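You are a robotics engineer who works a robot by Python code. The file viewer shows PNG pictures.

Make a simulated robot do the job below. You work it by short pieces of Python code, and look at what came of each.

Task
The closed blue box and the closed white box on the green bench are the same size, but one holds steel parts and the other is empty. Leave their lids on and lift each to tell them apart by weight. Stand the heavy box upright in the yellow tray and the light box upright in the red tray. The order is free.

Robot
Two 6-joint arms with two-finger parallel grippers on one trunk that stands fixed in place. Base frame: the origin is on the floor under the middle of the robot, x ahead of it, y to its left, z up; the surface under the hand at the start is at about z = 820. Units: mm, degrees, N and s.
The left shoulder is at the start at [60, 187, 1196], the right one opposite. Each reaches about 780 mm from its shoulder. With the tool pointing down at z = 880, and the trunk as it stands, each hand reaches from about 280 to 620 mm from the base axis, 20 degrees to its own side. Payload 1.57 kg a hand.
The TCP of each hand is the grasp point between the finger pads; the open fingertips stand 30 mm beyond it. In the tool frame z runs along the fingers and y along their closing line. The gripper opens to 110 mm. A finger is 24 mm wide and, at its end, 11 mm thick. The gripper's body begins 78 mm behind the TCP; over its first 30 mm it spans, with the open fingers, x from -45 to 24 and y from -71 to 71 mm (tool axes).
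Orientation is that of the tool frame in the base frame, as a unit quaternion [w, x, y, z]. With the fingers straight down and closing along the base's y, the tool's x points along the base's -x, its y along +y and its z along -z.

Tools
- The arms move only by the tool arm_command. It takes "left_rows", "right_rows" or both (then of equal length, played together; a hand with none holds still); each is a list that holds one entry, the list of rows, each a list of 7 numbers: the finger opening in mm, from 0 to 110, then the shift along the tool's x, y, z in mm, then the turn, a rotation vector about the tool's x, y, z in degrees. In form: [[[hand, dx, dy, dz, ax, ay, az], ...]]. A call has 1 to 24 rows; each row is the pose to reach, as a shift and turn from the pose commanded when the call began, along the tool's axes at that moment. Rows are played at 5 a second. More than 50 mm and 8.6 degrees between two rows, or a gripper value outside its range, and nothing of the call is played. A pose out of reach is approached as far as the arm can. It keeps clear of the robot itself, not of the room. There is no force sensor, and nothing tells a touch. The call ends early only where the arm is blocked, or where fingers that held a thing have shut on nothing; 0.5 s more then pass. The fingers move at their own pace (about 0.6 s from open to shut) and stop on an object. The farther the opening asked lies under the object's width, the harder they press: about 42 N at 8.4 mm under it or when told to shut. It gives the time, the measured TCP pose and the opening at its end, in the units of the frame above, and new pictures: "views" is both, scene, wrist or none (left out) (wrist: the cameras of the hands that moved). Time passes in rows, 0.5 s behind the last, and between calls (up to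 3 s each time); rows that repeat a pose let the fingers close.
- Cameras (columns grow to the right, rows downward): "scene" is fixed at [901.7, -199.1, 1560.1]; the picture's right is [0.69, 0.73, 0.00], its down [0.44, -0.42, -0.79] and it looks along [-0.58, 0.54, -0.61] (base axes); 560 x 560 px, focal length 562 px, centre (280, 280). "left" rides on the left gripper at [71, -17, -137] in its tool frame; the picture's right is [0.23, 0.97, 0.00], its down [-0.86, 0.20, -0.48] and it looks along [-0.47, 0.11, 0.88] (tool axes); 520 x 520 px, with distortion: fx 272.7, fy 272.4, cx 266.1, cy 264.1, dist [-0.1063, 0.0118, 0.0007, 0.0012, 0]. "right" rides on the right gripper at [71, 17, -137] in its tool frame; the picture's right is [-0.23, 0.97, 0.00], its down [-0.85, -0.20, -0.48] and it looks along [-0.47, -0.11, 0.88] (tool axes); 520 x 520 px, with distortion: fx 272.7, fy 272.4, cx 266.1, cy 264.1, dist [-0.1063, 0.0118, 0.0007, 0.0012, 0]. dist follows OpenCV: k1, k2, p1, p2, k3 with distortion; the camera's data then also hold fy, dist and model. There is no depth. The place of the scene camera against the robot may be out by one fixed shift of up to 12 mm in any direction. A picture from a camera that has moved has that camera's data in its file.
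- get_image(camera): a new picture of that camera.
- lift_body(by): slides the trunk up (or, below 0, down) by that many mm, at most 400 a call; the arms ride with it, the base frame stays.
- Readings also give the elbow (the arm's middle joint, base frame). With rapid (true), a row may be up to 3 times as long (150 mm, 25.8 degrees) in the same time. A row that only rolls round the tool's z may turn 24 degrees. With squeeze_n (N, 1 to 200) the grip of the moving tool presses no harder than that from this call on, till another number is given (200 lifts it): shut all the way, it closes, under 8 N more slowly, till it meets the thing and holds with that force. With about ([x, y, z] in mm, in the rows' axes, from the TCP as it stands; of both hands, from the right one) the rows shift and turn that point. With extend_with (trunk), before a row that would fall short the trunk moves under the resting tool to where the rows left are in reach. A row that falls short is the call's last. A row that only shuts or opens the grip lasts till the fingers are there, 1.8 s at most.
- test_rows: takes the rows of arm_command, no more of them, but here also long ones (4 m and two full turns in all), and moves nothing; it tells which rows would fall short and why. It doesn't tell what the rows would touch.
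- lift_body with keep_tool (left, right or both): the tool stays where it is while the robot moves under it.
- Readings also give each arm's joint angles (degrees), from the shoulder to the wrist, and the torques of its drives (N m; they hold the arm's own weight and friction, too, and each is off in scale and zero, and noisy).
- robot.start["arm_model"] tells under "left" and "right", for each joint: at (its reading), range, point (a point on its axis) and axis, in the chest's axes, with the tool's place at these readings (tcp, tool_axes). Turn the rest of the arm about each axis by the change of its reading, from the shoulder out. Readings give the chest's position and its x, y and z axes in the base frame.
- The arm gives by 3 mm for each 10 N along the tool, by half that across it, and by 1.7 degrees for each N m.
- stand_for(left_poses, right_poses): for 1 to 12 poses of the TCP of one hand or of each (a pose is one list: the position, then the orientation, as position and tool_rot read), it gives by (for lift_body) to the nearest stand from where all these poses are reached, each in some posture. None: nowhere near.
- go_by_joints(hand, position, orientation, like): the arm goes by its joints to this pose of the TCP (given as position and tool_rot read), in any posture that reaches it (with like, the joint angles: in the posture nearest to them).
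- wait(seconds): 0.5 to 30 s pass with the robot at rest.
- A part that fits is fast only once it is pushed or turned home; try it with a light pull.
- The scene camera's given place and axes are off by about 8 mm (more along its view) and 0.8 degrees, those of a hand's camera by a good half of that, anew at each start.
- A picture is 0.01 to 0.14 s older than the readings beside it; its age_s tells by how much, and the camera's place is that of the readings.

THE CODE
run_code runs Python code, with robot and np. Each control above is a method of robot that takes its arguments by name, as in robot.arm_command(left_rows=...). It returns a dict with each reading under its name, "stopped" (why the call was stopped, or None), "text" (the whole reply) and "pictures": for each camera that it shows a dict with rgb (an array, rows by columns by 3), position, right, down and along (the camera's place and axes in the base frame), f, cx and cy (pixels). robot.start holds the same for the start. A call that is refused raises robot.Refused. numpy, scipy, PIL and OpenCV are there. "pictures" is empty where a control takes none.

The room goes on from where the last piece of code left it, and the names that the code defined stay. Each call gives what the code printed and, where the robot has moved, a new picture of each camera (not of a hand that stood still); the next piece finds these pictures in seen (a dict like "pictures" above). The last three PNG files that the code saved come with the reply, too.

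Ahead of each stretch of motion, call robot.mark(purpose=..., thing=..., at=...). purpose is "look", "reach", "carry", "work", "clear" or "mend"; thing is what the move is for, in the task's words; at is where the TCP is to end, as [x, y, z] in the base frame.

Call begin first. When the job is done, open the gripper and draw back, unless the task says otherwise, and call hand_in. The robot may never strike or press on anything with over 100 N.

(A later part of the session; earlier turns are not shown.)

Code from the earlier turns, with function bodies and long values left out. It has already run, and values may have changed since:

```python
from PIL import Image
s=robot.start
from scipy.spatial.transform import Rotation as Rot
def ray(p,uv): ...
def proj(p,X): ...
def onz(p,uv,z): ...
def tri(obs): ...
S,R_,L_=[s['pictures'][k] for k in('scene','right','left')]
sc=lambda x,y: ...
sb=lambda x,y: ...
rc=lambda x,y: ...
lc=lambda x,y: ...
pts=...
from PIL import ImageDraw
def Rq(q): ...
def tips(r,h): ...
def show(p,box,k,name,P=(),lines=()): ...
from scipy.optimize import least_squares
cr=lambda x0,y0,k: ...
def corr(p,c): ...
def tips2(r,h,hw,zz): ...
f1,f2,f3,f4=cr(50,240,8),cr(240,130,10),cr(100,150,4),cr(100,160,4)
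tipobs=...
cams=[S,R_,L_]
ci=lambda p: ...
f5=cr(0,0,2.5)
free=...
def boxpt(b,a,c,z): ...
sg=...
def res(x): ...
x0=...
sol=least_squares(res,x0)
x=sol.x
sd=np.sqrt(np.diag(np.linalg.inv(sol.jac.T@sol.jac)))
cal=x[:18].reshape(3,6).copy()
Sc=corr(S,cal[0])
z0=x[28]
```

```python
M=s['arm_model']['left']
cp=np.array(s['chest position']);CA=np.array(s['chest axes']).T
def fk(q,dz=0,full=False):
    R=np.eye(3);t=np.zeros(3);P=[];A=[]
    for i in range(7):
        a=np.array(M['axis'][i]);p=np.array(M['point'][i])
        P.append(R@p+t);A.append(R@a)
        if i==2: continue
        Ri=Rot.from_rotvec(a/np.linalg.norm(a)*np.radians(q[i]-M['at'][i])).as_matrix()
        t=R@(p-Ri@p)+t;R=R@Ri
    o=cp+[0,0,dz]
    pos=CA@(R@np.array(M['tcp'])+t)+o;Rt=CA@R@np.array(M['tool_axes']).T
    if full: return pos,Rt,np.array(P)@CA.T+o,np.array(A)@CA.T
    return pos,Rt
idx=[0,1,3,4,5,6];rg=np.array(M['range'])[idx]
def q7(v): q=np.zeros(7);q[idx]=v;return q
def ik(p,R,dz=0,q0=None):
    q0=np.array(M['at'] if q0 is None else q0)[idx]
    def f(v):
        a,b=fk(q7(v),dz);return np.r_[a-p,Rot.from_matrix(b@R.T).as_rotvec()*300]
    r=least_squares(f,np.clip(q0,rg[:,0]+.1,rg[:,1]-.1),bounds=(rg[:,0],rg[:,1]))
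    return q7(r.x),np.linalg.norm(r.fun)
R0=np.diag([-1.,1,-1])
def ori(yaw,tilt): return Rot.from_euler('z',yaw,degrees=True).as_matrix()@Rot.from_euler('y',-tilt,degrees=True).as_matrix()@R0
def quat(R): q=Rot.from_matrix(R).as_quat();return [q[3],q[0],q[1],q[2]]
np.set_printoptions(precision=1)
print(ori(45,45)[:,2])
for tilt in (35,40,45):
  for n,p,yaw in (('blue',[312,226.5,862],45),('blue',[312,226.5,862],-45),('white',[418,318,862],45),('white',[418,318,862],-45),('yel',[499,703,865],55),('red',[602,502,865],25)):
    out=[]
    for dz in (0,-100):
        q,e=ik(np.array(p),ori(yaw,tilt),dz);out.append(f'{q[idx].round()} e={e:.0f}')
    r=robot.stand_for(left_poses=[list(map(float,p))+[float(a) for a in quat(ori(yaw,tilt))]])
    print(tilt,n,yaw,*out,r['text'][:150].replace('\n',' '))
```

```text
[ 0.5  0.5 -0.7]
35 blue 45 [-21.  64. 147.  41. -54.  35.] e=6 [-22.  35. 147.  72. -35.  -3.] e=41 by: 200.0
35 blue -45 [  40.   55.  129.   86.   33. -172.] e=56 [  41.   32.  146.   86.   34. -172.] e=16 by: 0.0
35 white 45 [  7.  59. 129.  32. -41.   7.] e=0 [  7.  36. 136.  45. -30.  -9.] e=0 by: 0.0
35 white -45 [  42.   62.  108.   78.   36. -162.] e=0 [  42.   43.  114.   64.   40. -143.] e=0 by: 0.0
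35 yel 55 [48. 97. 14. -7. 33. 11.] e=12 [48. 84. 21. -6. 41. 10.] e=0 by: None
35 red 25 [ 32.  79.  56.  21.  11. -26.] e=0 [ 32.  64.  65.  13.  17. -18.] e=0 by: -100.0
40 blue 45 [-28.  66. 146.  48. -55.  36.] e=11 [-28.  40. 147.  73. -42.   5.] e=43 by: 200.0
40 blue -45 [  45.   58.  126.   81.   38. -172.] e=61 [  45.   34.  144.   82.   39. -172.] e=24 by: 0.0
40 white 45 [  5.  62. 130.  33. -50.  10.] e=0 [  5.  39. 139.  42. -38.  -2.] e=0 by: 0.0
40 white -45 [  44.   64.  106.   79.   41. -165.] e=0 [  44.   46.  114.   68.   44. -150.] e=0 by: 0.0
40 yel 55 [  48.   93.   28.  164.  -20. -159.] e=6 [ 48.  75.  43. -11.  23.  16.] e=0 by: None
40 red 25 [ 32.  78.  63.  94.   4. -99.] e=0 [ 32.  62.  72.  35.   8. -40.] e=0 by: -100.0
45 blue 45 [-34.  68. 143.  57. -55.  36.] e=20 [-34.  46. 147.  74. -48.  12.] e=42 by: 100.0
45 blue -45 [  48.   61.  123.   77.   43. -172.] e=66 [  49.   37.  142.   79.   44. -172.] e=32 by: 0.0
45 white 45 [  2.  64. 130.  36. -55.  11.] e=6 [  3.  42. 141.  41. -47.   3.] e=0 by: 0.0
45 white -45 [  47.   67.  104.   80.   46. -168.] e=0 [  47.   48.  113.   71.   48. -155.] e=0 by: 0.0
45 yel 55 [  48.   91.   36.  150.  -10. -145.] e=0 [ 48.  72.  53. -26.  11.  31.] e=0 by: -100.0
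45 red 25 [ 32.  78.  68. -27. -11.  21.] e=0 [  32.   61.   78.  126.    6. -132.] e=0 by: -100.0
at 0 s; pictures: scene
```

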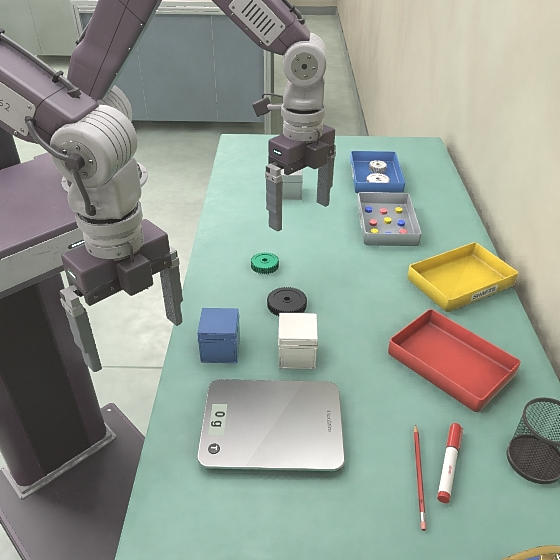

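```python
from scipy.spatial.transform import Slerp
FL=np.diag([-1.,-1,1])
def ot(yaw,tilt=45): return ori(yaw,tilt)@FL
qg=[45,58,0,126,81,38,-27]
for n,p,yaw in (('bluepre',[282,256.5,928],-45),('blue',[312,226.5,866],-45),('blueup',[312,226.5,966],-45),('white',[418,318,866],-45),('whiteup',[418,318,946],-45),('redup',[615,502,930],-2),('red',[615,502,868],-2),('yelup',[493,699,930],30),('yel',[493,699,868],30),('yel',[493,699,868],35)):
    out=[]
    for dz in (0,-50):
        q,e=ik(np.array(p),ot(yaw),dz,qg);out.append(f'{q[idx].round()} e={e:.0f}')
    qg=q
    print(n,yaw,*out)
cmd=[np.array(s['left_position']),Rq(s['left_tool_rot'])]
def torows(path):
    p0,Ra=cmd
    return [[float(g)]+[float(a) for a in Ra.T@(np.array(p)-p0)]+[float(a) for a in np.degrees(Rot.from_matrix(Ra.T@R).as_rotvec())] for p,R,g in path]
def steps(path):
    pp=[tuple(cmd)]+[(p,R) for p,R,g in path]
    return np.array([(np.linalg.norm(b[0]-a[0]),np.degrees(Rot.from_matrix(a[1].T@b[1]).magnitude())) for a,b in zip(pp,pp[1:])])
def ease(n,a=.2):
    t=(np.arange(n)+.5)/n;v=np.minimum(1,np.minimum(t,1-t)/a);return np.cumsum(v)/v.sum()
def bez(P,t):
    P=[np.array(p,float) for p in P]
    while len(P)>1:P=[a*(1-t)+b*t for a,b in zip(P,P[1:])]
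    return P[0]
def joints(path,q,dz=0):
    for p,R,g in path:
        q,e=ik(p,R,dz,q);print(p,q[idx].round(),round(e,1))
Rg=ot(-45);Gb=np.array([312,226.5,866.])
pre=Gb-60*Rg[:,2]+[0,0,25]
sl=Slerp([0,1],Rot.from_matrix([cmd[1],Rg]))
path=[(bez([cmd[0],[270,330,1030],pre],t),sl(min(t,1)).as_matrix(),110-10*t) for t in ease(21,.15)]
print(steps(path).max(0));joints(path,M['at'])
r=robot.test_rows(left_rows=[torows(path+[(Gb,Rg,100)])]);print(r['text'])
```

```text
bluepre -45 [ 62.  50. 143.  86.  43. -19.] e=0 [ 62.  37. 146.  76.  44.  -5.] e=0
blue -45 [ 51.  66. 137. 106.  47. -32.] e=0 [ 51.  54. 143. 101.  46. -24.] e=0
blueup -45 [ 51.  41. 147.  91.  45. -11.] e=2 [ 51.  27. 147.  77.  46.   9.] e=9
white -45 [ 47.  66. 105.  79.  46.  12.] e=0 [ 47.  57. 110.  75.  47.  18.] e=0
whiteup -45 [ 47.  51. 112.  72.  48.  22.] e=0 [ 47.  42. 115.  67.  50.  31.] e=0
redup -2 [40. 75. 54. 66. 31. 85.] e=0 [40. 68. 58. 61. 33. 91.] e=0
red -2 [40. 87. 43. 67. 31. 84.] e=0 [40. 77. 52. 67. 31. 84.] e=0
yelup 30 [ 56.  79.  45.  55.  23. 108.] e=0 [ 56.  71.  50.  50.  24. 114.] e=0
yel 30 [ 56.  93.  30.  52.  24. 111.] e=0 [ 56.  81.  44.  55.  22. 108.] e=0
yel 35 [ 55.  90.  37.  55.  17. 112.] e=0 [ 55.  79.  48.  57.  17. 110.] e=0
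[13.1  7.8]
[ 314.6  420.  1058. ] [ 43.  22. 110.   0.  48. -42.] 0.0
[ 312.2  415.1 1056.4] [ 43.  23. 110.   1.  49. -39.] 0.0
[ 308.5  407.1 1053.5] [ 43.  23. 110.   3.  50. -35.] 0.0
[ 304.1  397.  1049.5] [ 44.  24. 111.   5.  52. -30.] 0.0
[ 300.1  387.1 1045. ] [ 45.  25. 111.   8.  53. -25.] 0.0
[ 296.4  377.3 1040.2] [ 46.  26. 112.  10.  54. -21.] 0.0
[ 293.1  367.6 1034.9] [ 47.  26. 113.  13.  54. -17.] 0.0
[ 290.2  358.  1029.2] [ 48.  27. 114.  16.  54. -13.] 0.0
[ 287.6  348.5 1023. ] [ 49.  28. 116.  20.  54. -10.] 0.0
[ 285.3  339.2 1016.4] [ 51.  29. 118.  23.  53.  -7.] 0.0
[ 283.5  329.9 1009.4] [ 52.  30. 120.  27.  52.  -5.] 0.0
[ 281.9  320.8 1002. ] [ 53.  31. 123.  31.  50.  -3.] 0.0
[280.8 311.8 994.1] [ 55.  33. 125.  36.  49.  -2.] 0.0
[280.  302.9 985.9] [ 56.  34. 128.  42.  47.  -2.] 0.0
[279.6 294.1 977.1] [ 58.  36. 131.  48.  45.  -2.] 0.0
[279.5 285.4 968. ] [ 59.  38. 134.  55.  44.  -4.] 0.0
[279.8 276.8 958.4] [ 60.  41. 137.  62.  43.  -7.] 0.0
[280.4 268.4 948.4] [ 61.  44. 140.  71.  42. -11.] 0.0
[281.2 261.7 940.2] [ 62.  47. 142.  79.  42. -14.] 0.0
[281.8 257.8 935.1] [ 62.  48. 143.  84.  42. -17.] 0.0
[282.  256.5 933.4] [ 62.  49. 143.  85.  43. -18.] 0.0
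every row is in reach
at 0 s; pictures: scene
```

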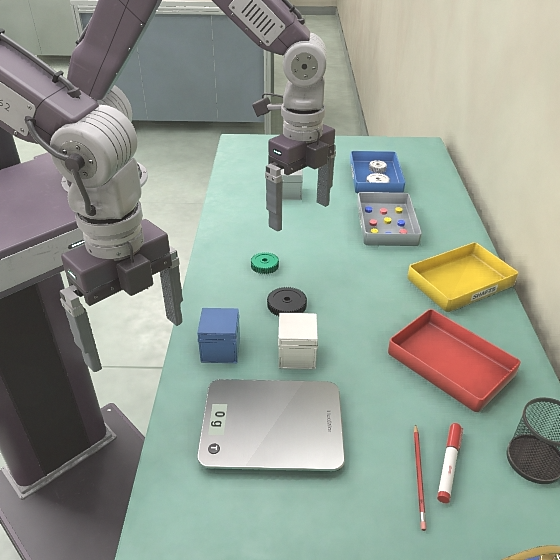

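```python
base=path[2::3]+[(Gb,Rg,100),(Gb+[0,0,60],Rg,100),(np.array([360,290,975.]),ot(-35),100)]
for tail in ([(np.array([440,500,975.]),ot(0),100),(np.array([493,699,930.]),ot(35),100),(np.array([493,699,866.]),ot(35),100),(np.array([499,715,866.]),ot(35),100)],
             [(np.array([620,502,930.]),ot(-2),100),(np.array([620,502,866.]),ot(-2),100),(np.array([590,502,950.]),ot(-2),100),(np.array([388,348,933.]),Rg,100),(np.array([418,318,866.]),Rg,100)]):
    print(robot.test_rows(left_rows=[torows(base+tail)])['text'])
```

```text
left hand would fall short: row 11, 12, 13, 14 (row 11: joint 4 at its end (1 is at the shoulder); short by 48.0 mm and 68.0 degrees; the last pose is in reach with the trunk moved by -50.0 mm; with extend_with the robot looks for a place from which the rows are in reach)
every row is in reach
at 0 s; pictures: scene
```

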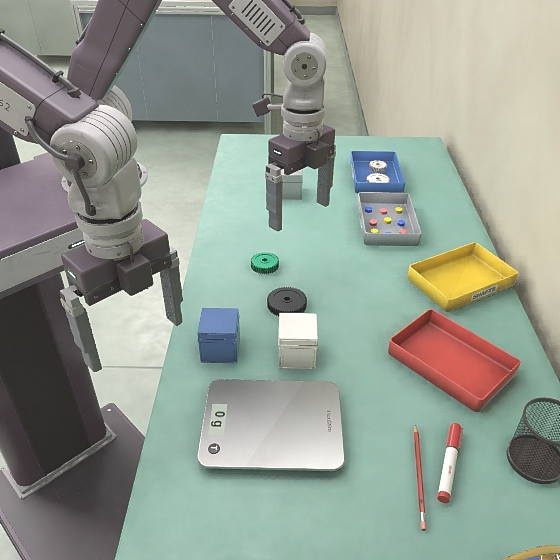

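```python
def unwrap(rows):
    prev=np.zeros(3)
    for r in rows:
        v=np.array(r[4:]);n=np.linalg.norm(v)
        if n>1:
            w=v*(n-360)/n
            if np.linalg.norm(w-prev)<np.linalg.norm(v-prev): v=w
        r[4:]=[float(a) for a in v];prev=v
    return rows
for yaw in (30,35,40):
    tail=[(np.array([440,500,975.]),ot(0),100),(np.array([493,699,930.]),ot(yaw),100),(np.array([493,699,866.]),ot(yaw),100),(np.array([499,715,866.]),ot(yaw),100)]
    print(yaw,robot.test_rows(left_rows=[unwrap(torows(base+tail))])['text'])
```

```text
30 left hand would fall short: row 14 (row 14: the arm is stretched; short by 8.0 mm and 0.0 degrees; the last pose is in reach with the trunk moved by -50.0 mm; with extend_with the robot looks for a place from which the rows are in reach)
35 every row is in reach
40 every row is in reach
at 0 s; pictures: scene
```

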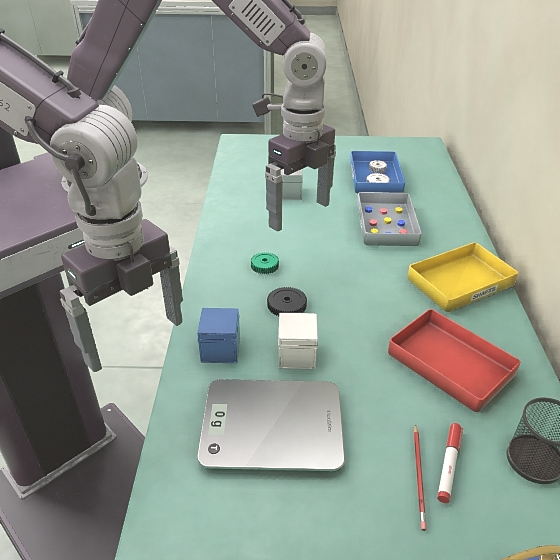

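```python
log=[]
def go(path,tag,**kw):
    st=steps(path).max(0);assert st[0]<50 and st[1]<8.6,st
    r=robot.arm_command(left_rows=[torows(path)],views='both',**kw)
    cmd[0],cmd[1]=np.array(path[-1][0],float),path[-1][1]
    log.append((tag,r))
    print(tag,'stopped',r['stopped'],'t',r['t'],'pos',r['left_position'],'err',np.array(r['left_position'])-cmd[0],np.degrees(Rot.from_matrix(Rq(r['left_tool_rot'])@cmd[1].T).as_rotvec()),'w',r['left_gripper_width'])
    print(' q',r['left_joint angles'],'tau',r['left_joint torques'],'chest',r['chest position'])
    return r
Rs=Rq(s['left_tool_rot'])
def lcam(r):
    D=Rq(r['left_tool_rot'])@Rs.T
    return corr(r['pictures']['left'],np.r_[D@cal[2,:3],D@cal[2,3:]])
def boxlines(c,yaw,zb=820.7):
    b=np.r_[c,yaw];q=[(-1,-1),(1,-1),(1,1),(-1,1),(-1,-1)]
    return [[boxpt(b,32.5*a,32.5*e,z) for a,e in q] for z in (zb,zb+73.1)]
robot.mark(purpose='reach',thing='blue box',at=[312,226.5,866])
r=go(path,'blue_pre')
show(lcam(r),(0,0,520,520),2,'a.png',tips2(r,'left',11.25,30),boxlines([312,226.5],45)+boxlines([418,318],45))
```

```text
blue_pre stopped None t 5.5 pos [279.7, 254.7, 932.3] err [-2.3 -1.8 -1.1] [-0.1  0.1  0.1] w 101.3
 q [62.3, 48.8, 0.0, 144.4, 86.3, 42.6, -18.6] tau [-0.52, -12.33, -0.3, 0.89, -0.44, 0.8, 0.02] chest [0.9, 0.4, 1195.7]
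at 5 s; pictures: scene, left, a.png
```

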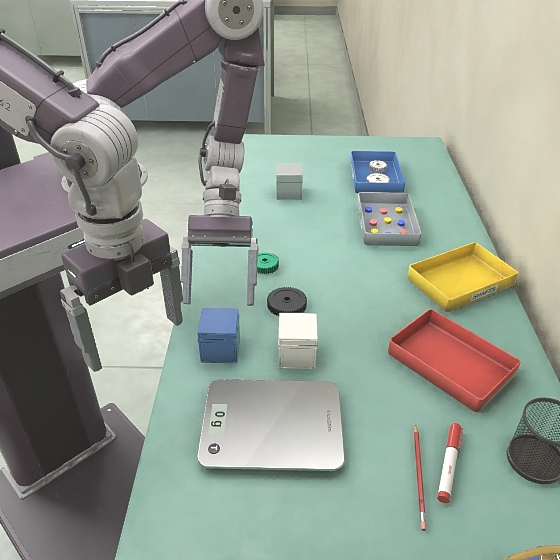

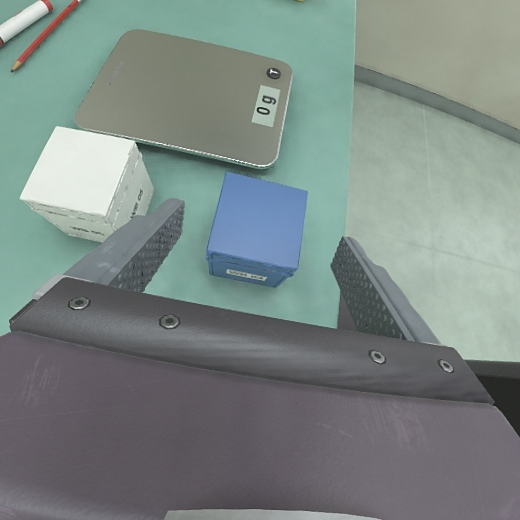

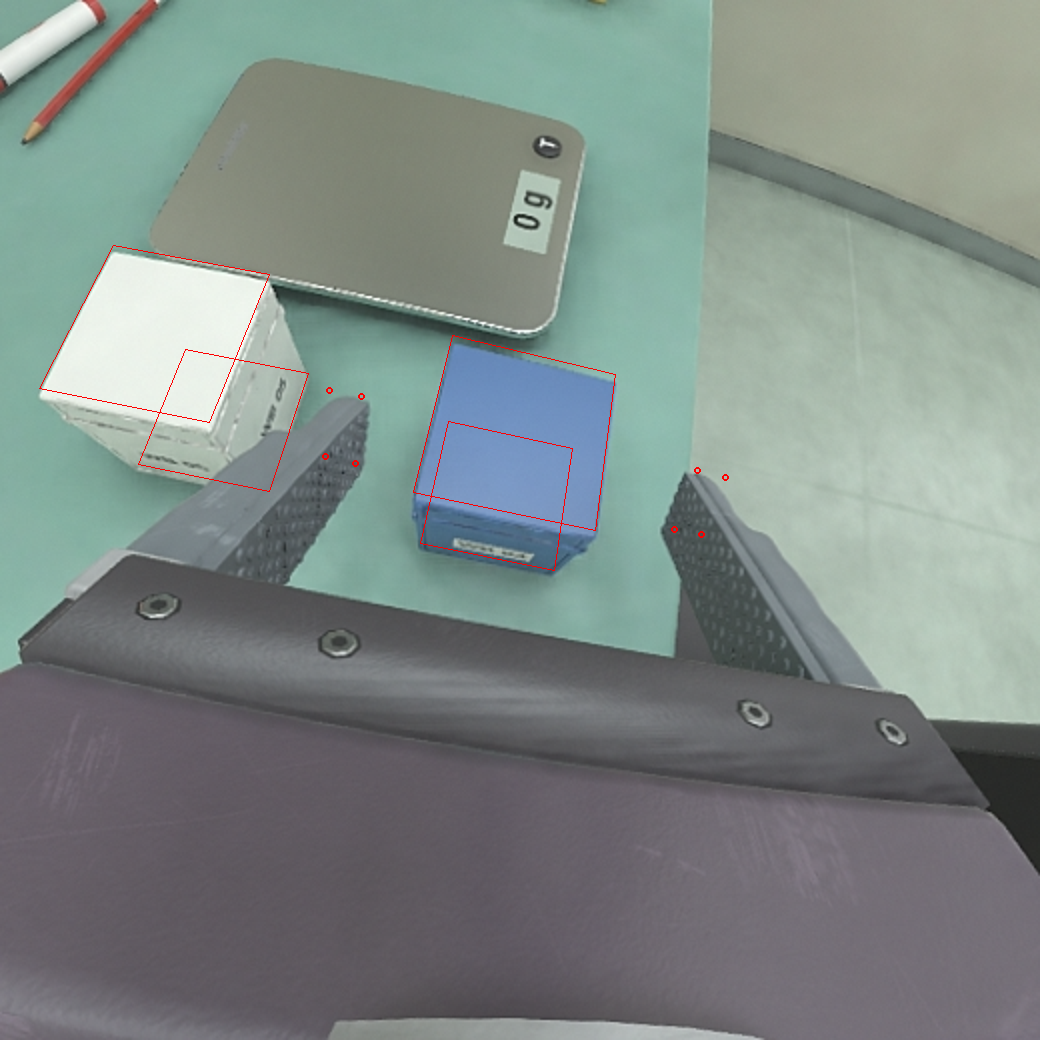

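```python
rpre=r
Lc=lcam(r)
show(Lc,(190,160,320,300),8,'a.png')
show(Lc,(10,115,170,255),7,'b.png')
for i in range(5):
    g=robot.get_image(camera='left');print(g.get('t'),g.get('left_position'),g.get('left_joint torques'))
```

```text
None None None
None None None
None None None
None None None
None None None
at 5 s; pictures: a.png, b.png
```

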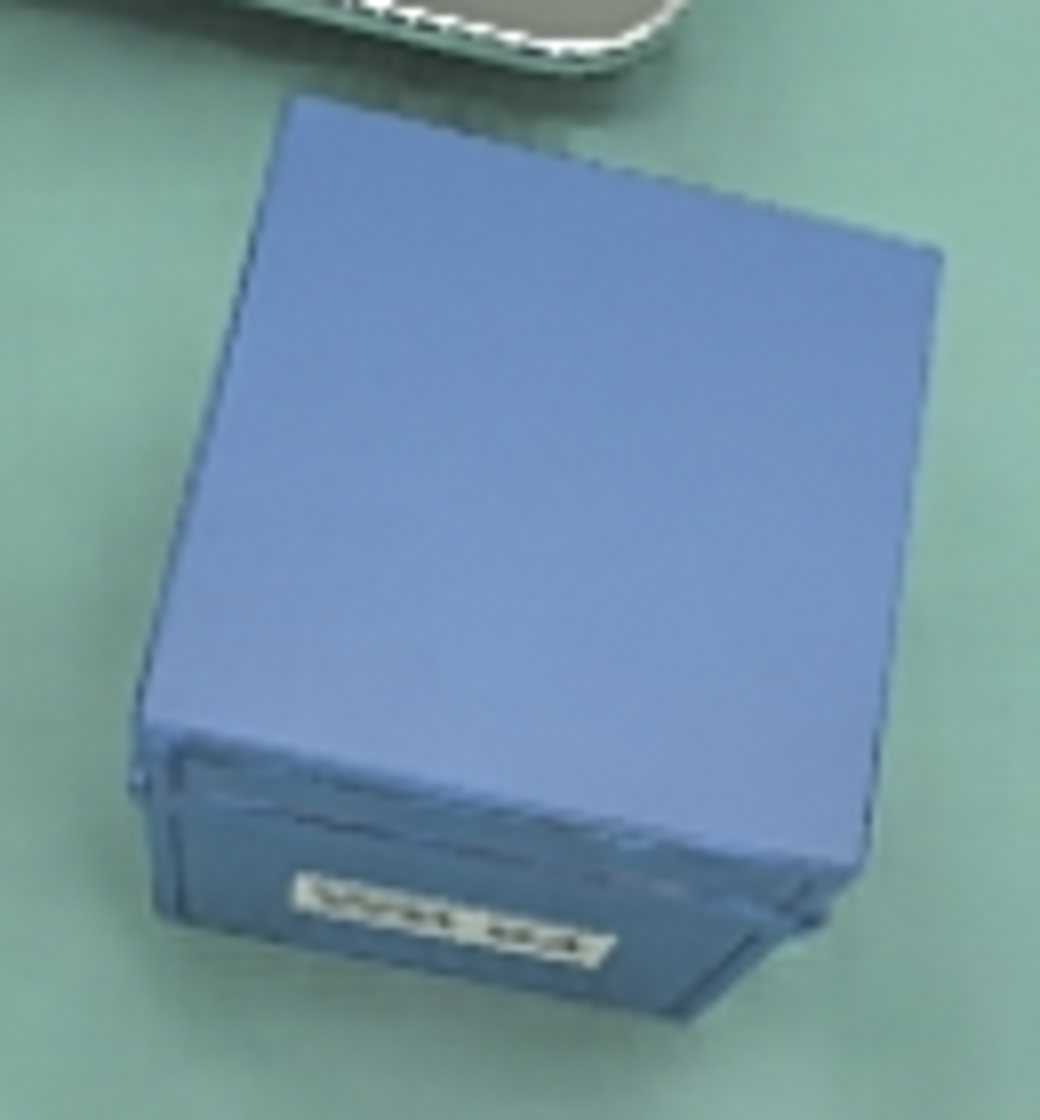

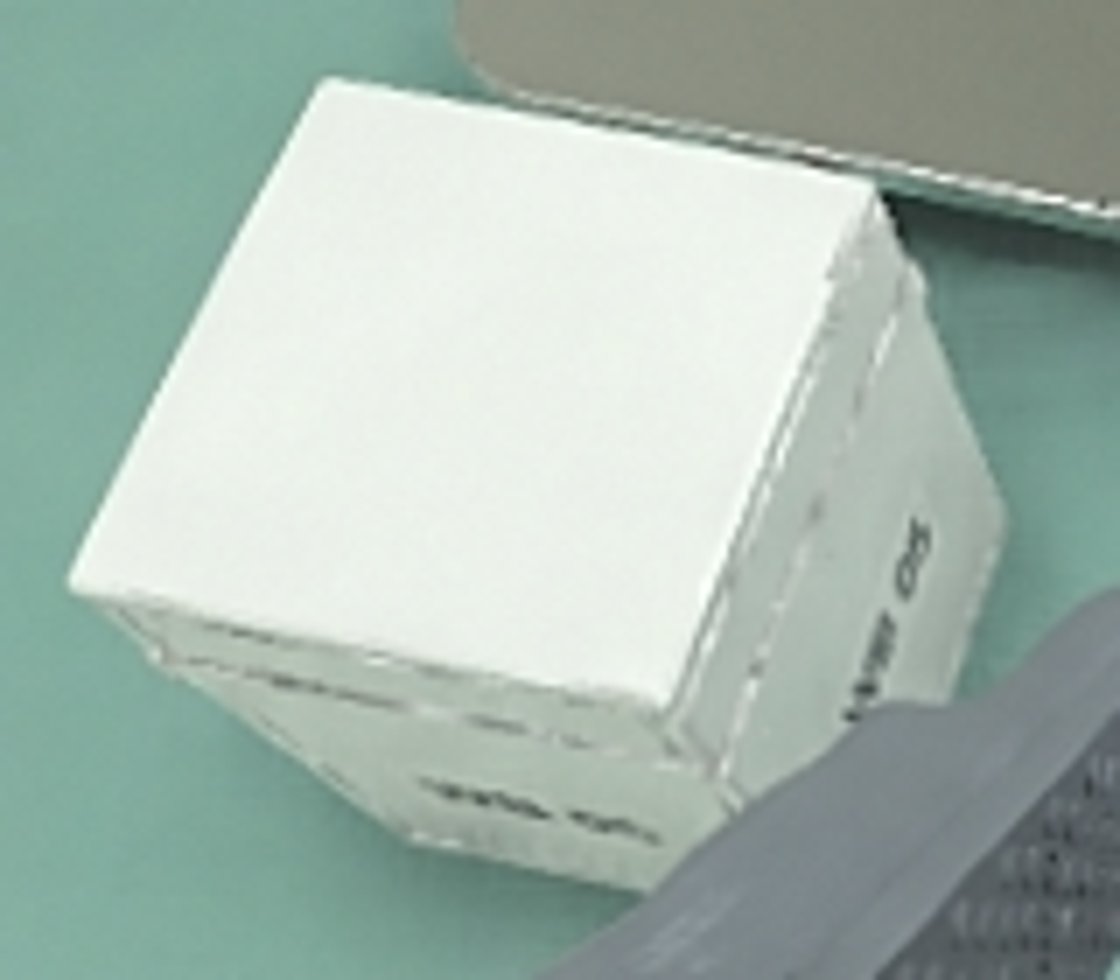

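```python
fa,fb=cr(190,160,8),cr(10,115,7)
for n,U in (('blue',[fa(286,94),fa(945,251),fa(860,868),fa(140,718)]),('white',[fb(323,75),fb(877,181),fb(665,712),fb(67,586)])):
    P=np.array([onz(Lc,u,893.8) for u in U]);E=np.roll(P,-1,0)-P
    print(n,P.mean(0),np.linalg.norm(E,axis=1),np.degrees(np.arctan2(E[:,1],E[:,0])))
print(fk(r['left_joint angles'])[0],fk(s['left_joint angles'])[0])
```

```text
blue [309.5 228.3 893.8] [65.3 63.8 63.9 63.9] [-135.2  134.5   44.8  -44.3]
white [414.6 319.4 893.8] [65.7 65.7 65.1 65.7] [-135.6  135.    44.4  -44.5]
[280.1 252.4 935.1] [ 313.3  417.8 1059.2]
at 5 s; pictures: none, as the robot has not moved
```

```python
Gb=np.array([312,229,865.])
robot.mark(purpose='reach',thing='blue box',at=Gb.tolist())
path=[(bez([cmd[0],Gb],t),Rg,100-8*t) for t in ease(6,.3)]+[(Gb,Rg,0)]
r=go(path,'blue_grip',squeeze_n=36)
show(corr(r['pictures']['scene'],cal[0]),(160,240,340,400),6,'a.png')
```

```text
blue_grip stopped None t 8.1 pos [311.1, 226.6, 865.5] err [-0.9 -2.4  0.5] [-0.2 -0.1  0.3] w 66.5
 q [51.3, 66.1, 0.0, 137.5, 106.9, 47.5, -32.7] tau [-0.98, -14.07, -0.26, 1.16, -0.08, 0.32, 0.06] chest [0.9, 0.2, 1195.8]
at 8 s; pictures: scene, left, a.png
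```

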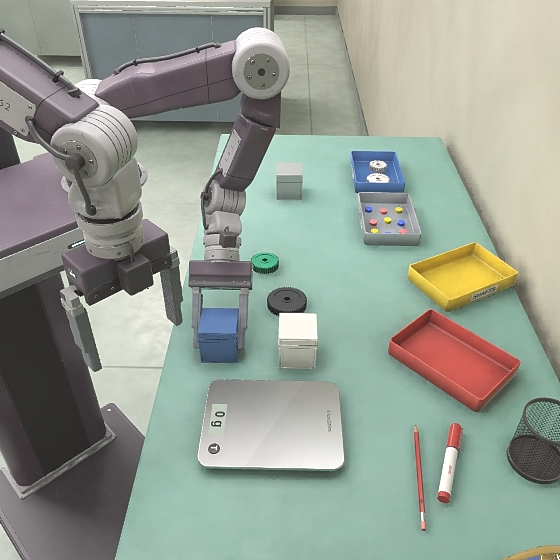

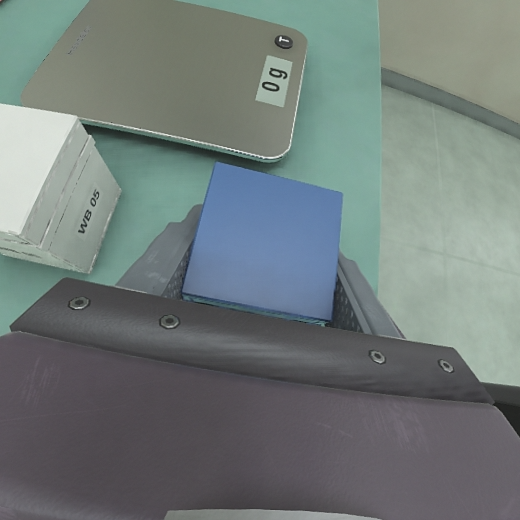

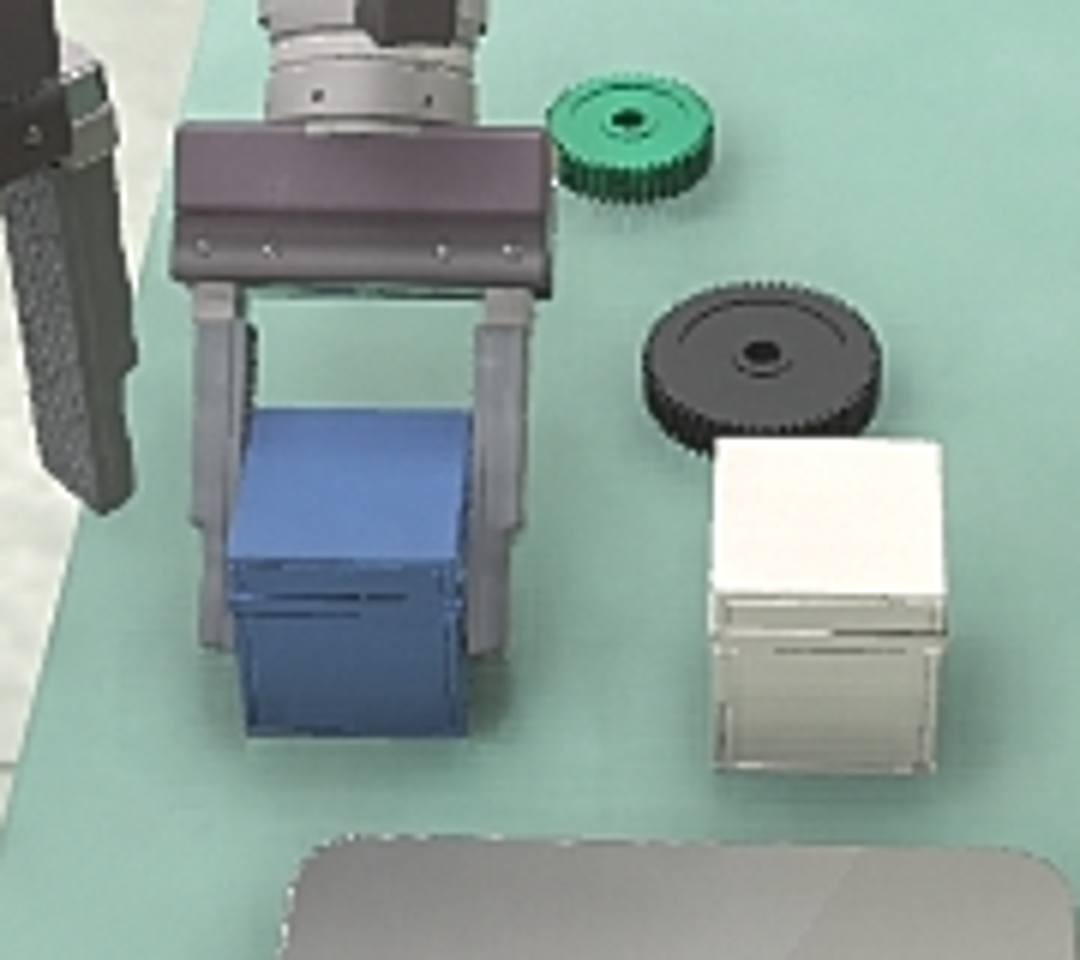

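```python
U=Gb+[0,0,60]
robot.mark(purpose='carry',thing='blue box',at=U.tolist())
path=[(bez([cmd[0],U],t),Rg,0) for t in ease(5,.35)]
r=go(path,'blue_up')
show(corr(r['pictures']['scene'],cal[0]),(160,220,340,380),6,'a.png')
def jz(r):
    p,R,P,A=fk(r['left_joint angles'],r['chest position'][2]-cp[2],True)
    return np.array([np.cross(A[i],p-P[i])[2] for i in range(7)])/1000*9.81
np.set_printoptions(precision=2)
for t,a in [('start',s)]+log: print(t,np.array(a['left_joint torques']),'per kg',jz(a))
```

```text
blue_up stopped None t 9.5 pos [311.0, 226.8, 925.0] err [-1.  -2.2  0. ] [-0.2  0.1  0.4] w 66.5
 q [51.3, 51.5, 0.0, 145.2, 100.5, 45.9, -23.3] tau [-1.32, -14.23, -0.19, 0.98, -0.56, 1.05, 0.07] chest [1.1, 0.5, 1195.7]
start [ -0.85 -13.72  -0.27  -3.91  -0.06   0.11   0.05] per kg [-0.   -3.37  0.   -2.03 -0.    0.   -0.  ]
blue_pre [ -0.52 -12.33  -0.3    0.89  -0.44   0.8    0.02] per kg [-0.   -1.58  0.    0.75 -0.37  1.6  -0.  ]
blue_grip [ -0.98 -14.07  -0.26   1.16  -0.08   0.32   0.06] per kg [-0.   -1.83 -0.    0.86 -0.67  1.42 -0.  ]
blue_up [ -1.32 -14.23  -0.19   0.98  -0.56   1.05   0.07] per kg [-0.   -1.82 -0.    0.57 -0.48  1.55 -0.  ]
at 10 s; pictures: scene, left, a.png
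```

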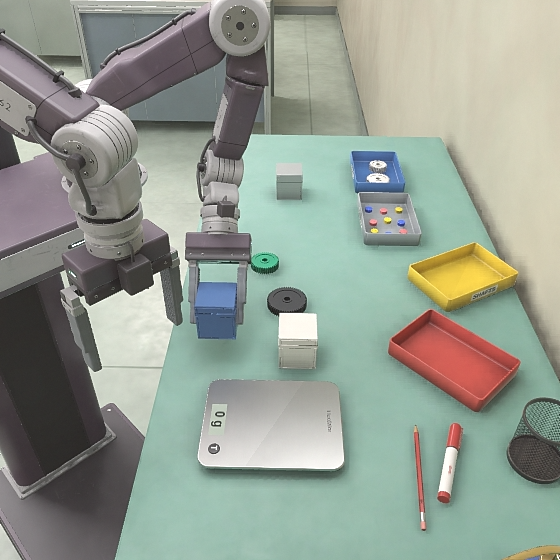

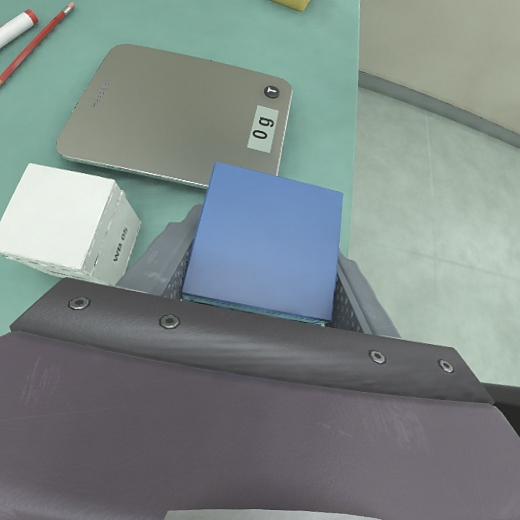

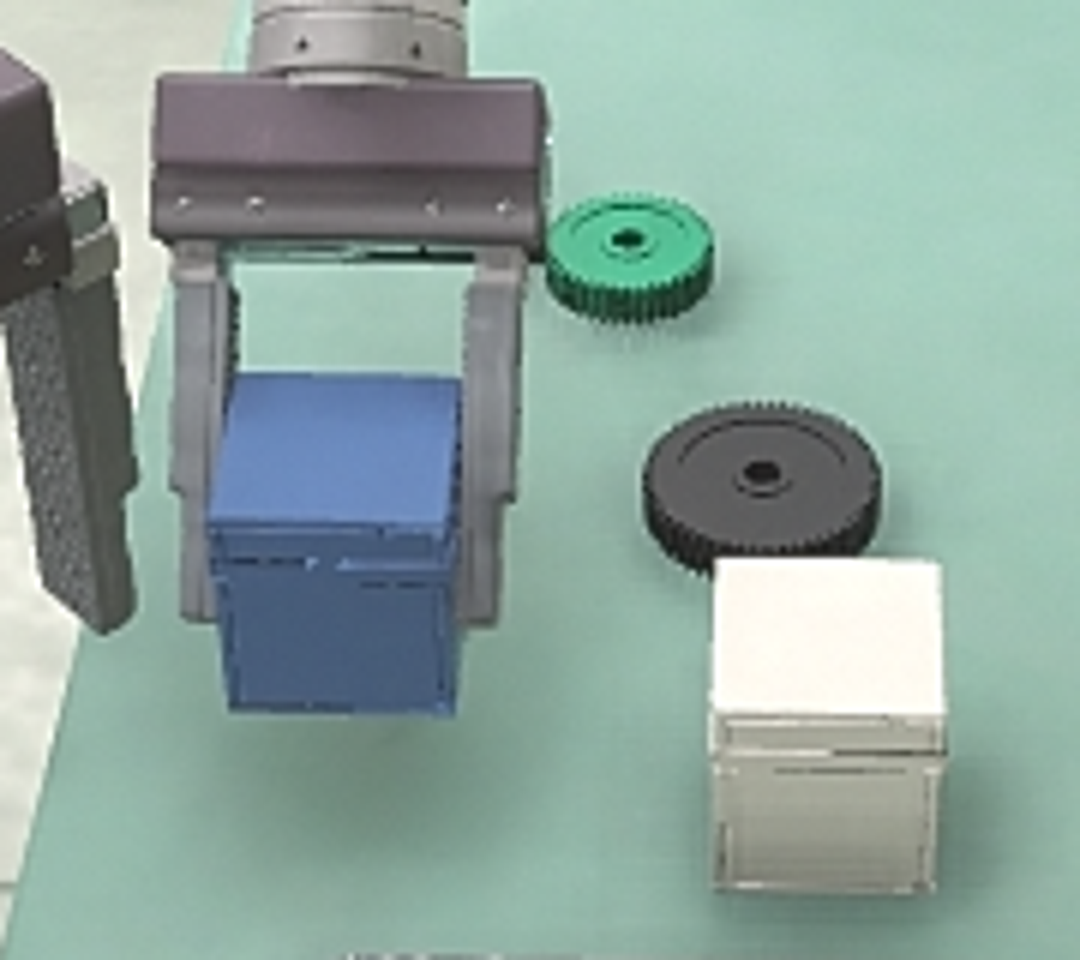

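```python
def sample(r,n):
    T=[r['left_joint torques']]+[robot.wait(seconds=.5)['left_joint torques'] for i in range(n)]
    T=np.array(T);print(T,'\nmean',T.mean(0),'sd',T.std(0,ddof=1));return T
Tblue=sample(r,4)
```

```text
[[ -1.32 -14.23  -0.19   0.98  -0.56   1.05   0.07]
 [ -0.87 -13.    -0.2    0.84  -0.5    0.96   0.04]
 [ -0.76 -13.49  -0.25   0.92  -0.5    0.96   0.05]
 [ -0.77 -13.42  -0.27   0.94  -0.5    0.96   0.05]
 [ -0.83 -13.5   -0.33   0.89  -0.51   0.96   0.07]] 
mean [ -0.91 -13.53  -0.25   0.91  -0.51   0.98   0.06] sd [0.23 0.44 0.06 0.05 0.03 0.04 0.01]
at 12 s; pictures: scene
```

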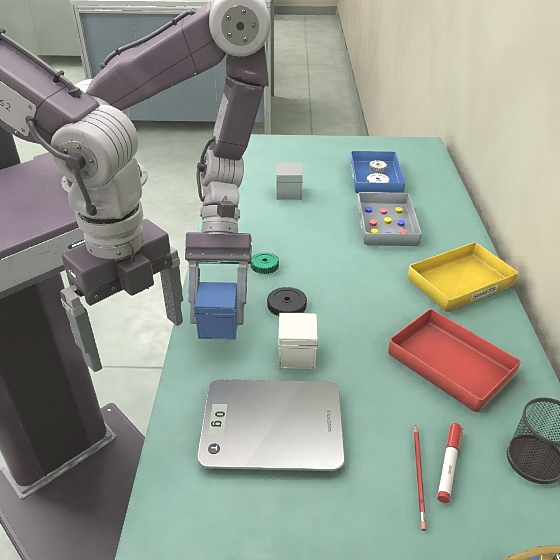

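```python
W=np.array([417.3,320,965.])
path=[(bez([cmd[0],[335,249,965],W],t),Rg,0) for t in ease(8,.3)]
joints(path,r['left_joint angles'])
tx=robot.test_rows(left_rows=[torows(path)])['text'];print(tx)
if 'every row' in tx:
    robot.mark(purpose='carry',thing='blue box',at=W.tolist())
    r=go(path,'blue_W');Tb2=sample(r,3);print(jz(r))
```

```text
[313.77 230.54 927.89] [ 51.  51. 144.  98.  45. -20.] 0.0
[320.05 235.99 935.9 ] [ 51.  48. 143.  95.  45. -16.] 0.0
[333.09 247.28 946.7 ] [ 50.  46. 140.  90.  45.  -8.] 0.0
[349.82 261.75 955.  ] [ 49.  44. 135.  85.  45.   1.] 0.0
[370.25 279.4  960.81] [ 49.  44. 129.  80.  46.  10.] 0.0
[394.38 300.22 964.13] [ 48.  45. 121.  74.  47.  18.] 0.0
[411.33 314.85 964.95] [ 47.  47. 115.  71.  48.  24.] 0.0
[417.3 320.  965. ] [ 47.  48. 113.  70.  49.  26.] 0.0
every row is in reach
blue_W stopped None t 13.6 pos [417.7, 319.7, 965.9] err [ 0.4 -0.3  0.9] [-0.05 -0.17  0.07] w 66.5
 q [47.2, 47.0, 0.0, 114.4, 70.6, 48.6, 25.0] tau [-1.1, -17.6, -0.29, -1.89, 0.49, 0.88, 0.02] chest [1.5, 0.7, 1195.7]
[[ -1.1  -17.6   -0.29  -1.89   0.49   0.88   0.02]
 [ -0.81 -17.2   -0.28  -2.02   0.43   0.95   0.03]
 [ -0.87 -17.07  -0.22  -2.23   0.42   0.94   0.06]
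 [ -0.86 -17.06  -0.25  -2.21   0.42   0.95   0.05]] 
mean [ -0.91 -17.23  -0.26  -2.09   0.44   0.93   0.04] sd [0.13 0.25 0.03 0.16 0.03 0.03 0.02]
[-0.   -3.31  0.   -1.04  0.54  1.53 -0.  ]
at 15 s; pictures: scene, left
```

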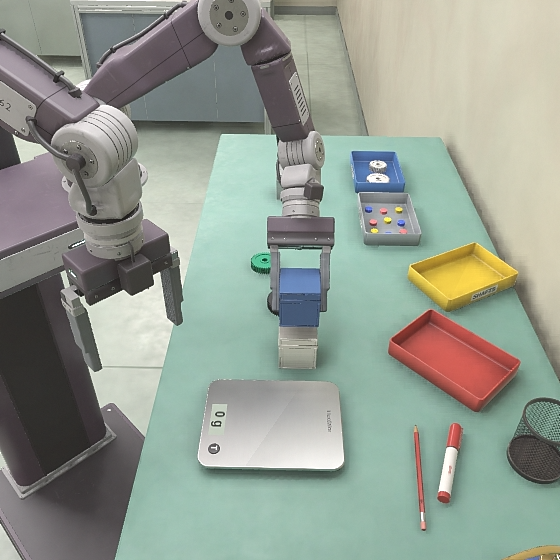

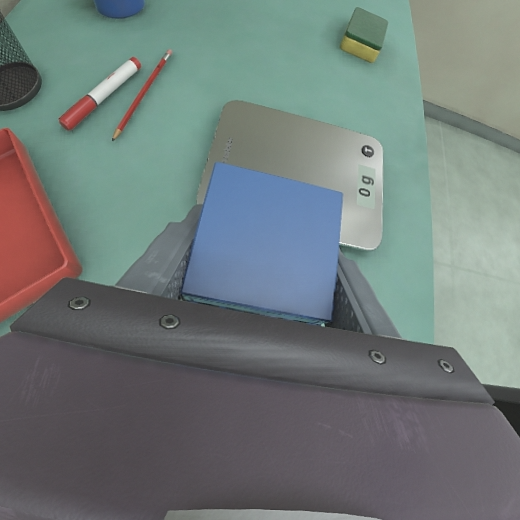

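```python
H=np.array([618,502,910.])
path=[(bez([cmd[0],[590,480,975],H],t),ot(-45+43*t),0) for t in ease(12,.3)]
print(steps(path).max(0))
tx=robot.test_rows(left_rows=[torows(path+[(H-[0,0,45],ot(-2),0)])])['text'];print(tx)
red=np.array([onz(Sc,sb(*uv),854) for uv in((120,718),(665,1082),(907,850),(365,533),(120,718))])
yel=np.array([onz(Sc,sb(*uv),854) for uv in((240,270),(475,483),(890,315),(630,132),(240,270))])
print(red[:4].mean(0),yel[:4].mean(0))
for z in (821,823,825): print(z,onz(Sc,sb(357,615),z),onz(Sc,sb(612,205),z))
if 'every row' in tx:
    robot.mark(purpose='carry',thing='light blue box to the red tray',at=[618,502,867])
    r=go(path,'blue_over_red')
    show(lcam(r),(0,0,520,520),2,'a.png',(),[red,yel])
    show(corr(r['pictures']['scene'],cal[0]),(370,240,550,430),6,'b.png',(),boxlines(H[:2],-2,823)[:1]+boxlines(H[:2],-2,865.7))
```

```text
[44.76  5.09]
every row is in reach
[621.6 502.  854. ] [503.56 723.02 854.  ]
821 [533.07 566.73 821.  ] [467.51 829.77 821.  ]
823 [534.1  564.64 823.  ] [468.72 826.97 823.  ]
825 [535.13 562.54 825.  ] [469.93 824.16 825.  ]
blue_over_red stopped None t 18.4 pos [616.4, 501.0, 909.7] err [-1.6 -1.  -0.3] [-0.04  0.08 -0.  ] w 66.5
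 q [39.7, 77.7, 0.0, 53.4, 68.5, 30.5, 82.3] tau [-0.53, -24.84, -0.23, -4.97, 0.65, 0.28, 0.06] chest [2.7, 1.9, 1196.0]
at 18 s; pictures: scene, left, a.png, b.png
```

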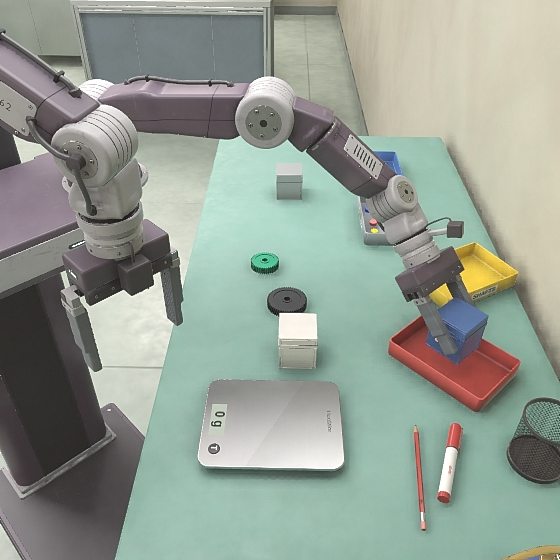

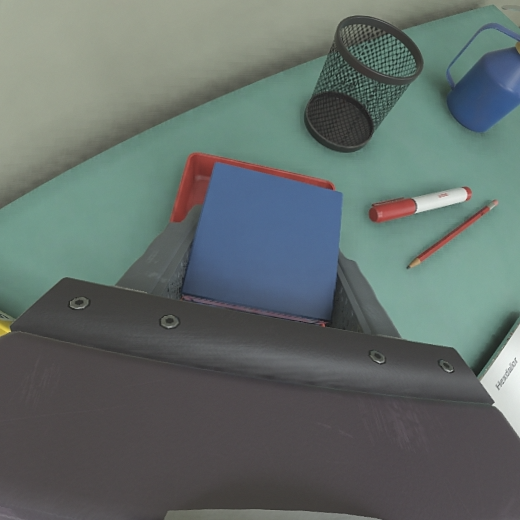

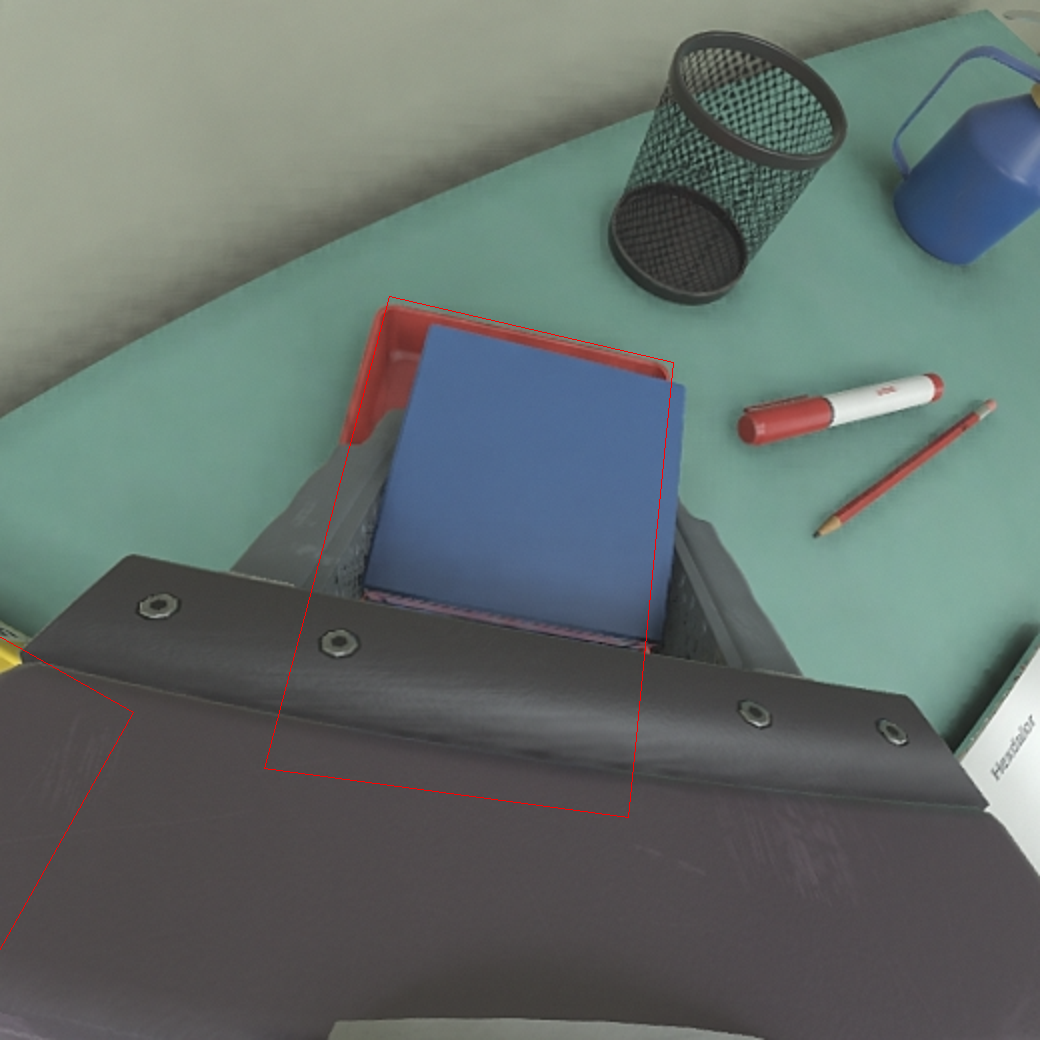

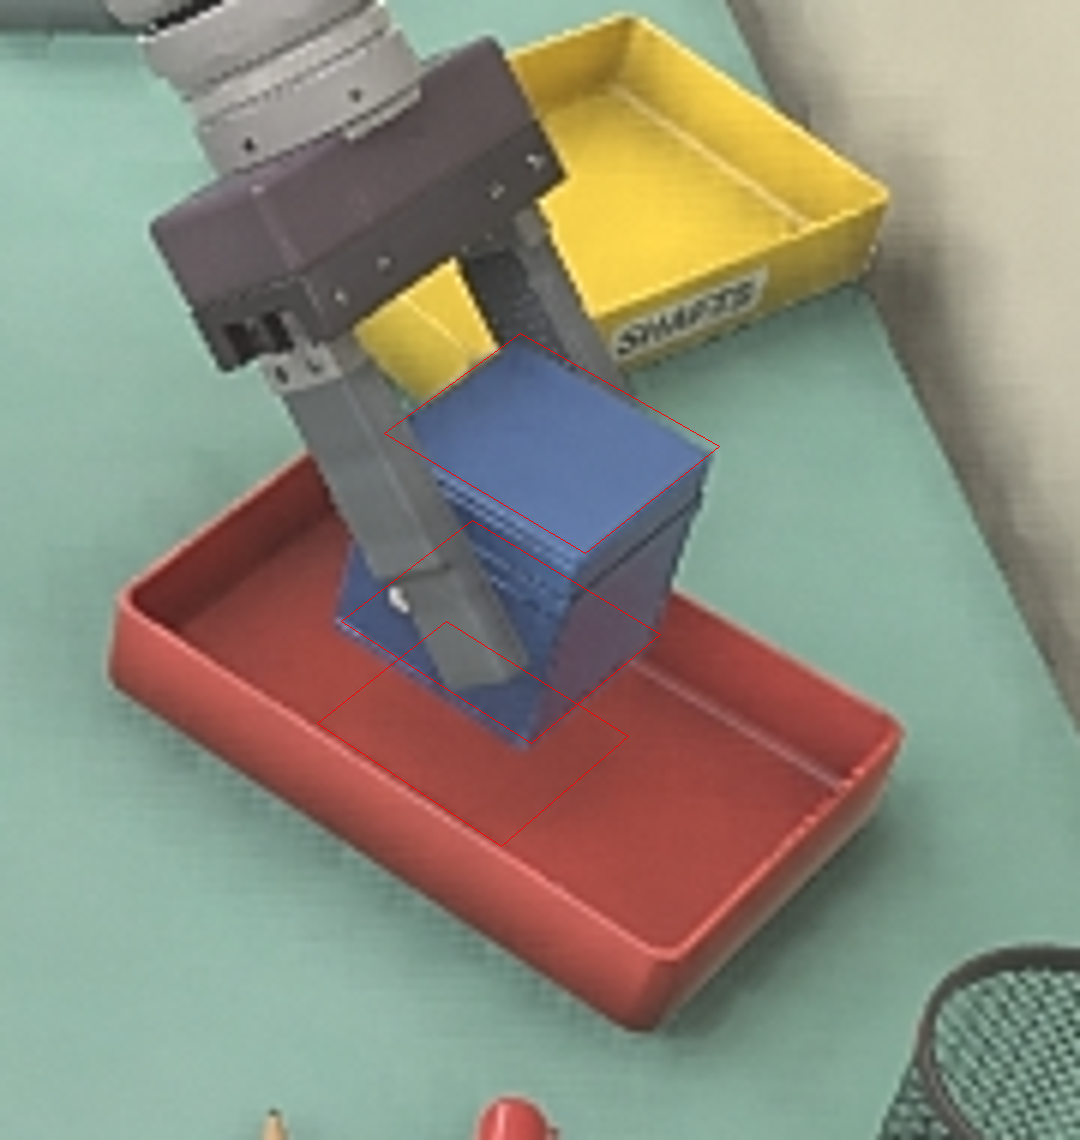

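```python
Pr=np.array([618,504,866.5])
robot.mark(purpose='carry',thing='light blue box to the red tray',at=Pr.tolist())
path=[(bez([cmd[0],Pr],t),ot(-2),0) for t in (.15,.45,.75,.93,1)]
r=go(path,'blue_down');print(jz(r))
show(corr(r['pictures']['scene'],cal[0]),(370,240,550,430),6,'b.png')
```

```text
blue_down stopped None t 19.8 pos [615.3, 503.4, 869.9] err [-2.7 -0.6  3.4] [ 0.04 -0.18  0.4 ] w 66.5
 q [40.0, 86.1, 0.0, 45.1, 69.0, 30.4, 81.8] tau [-0.87, -19.96, -0.33, -2.88, 0.02, 0.08, 0.1] chest [1.5, 1.7, 1196.8]
[-0.   -6.15  0.   -3.33  0.85  0.24 -0.  ]
at 20 s; pictures: scene, left, b.png
```

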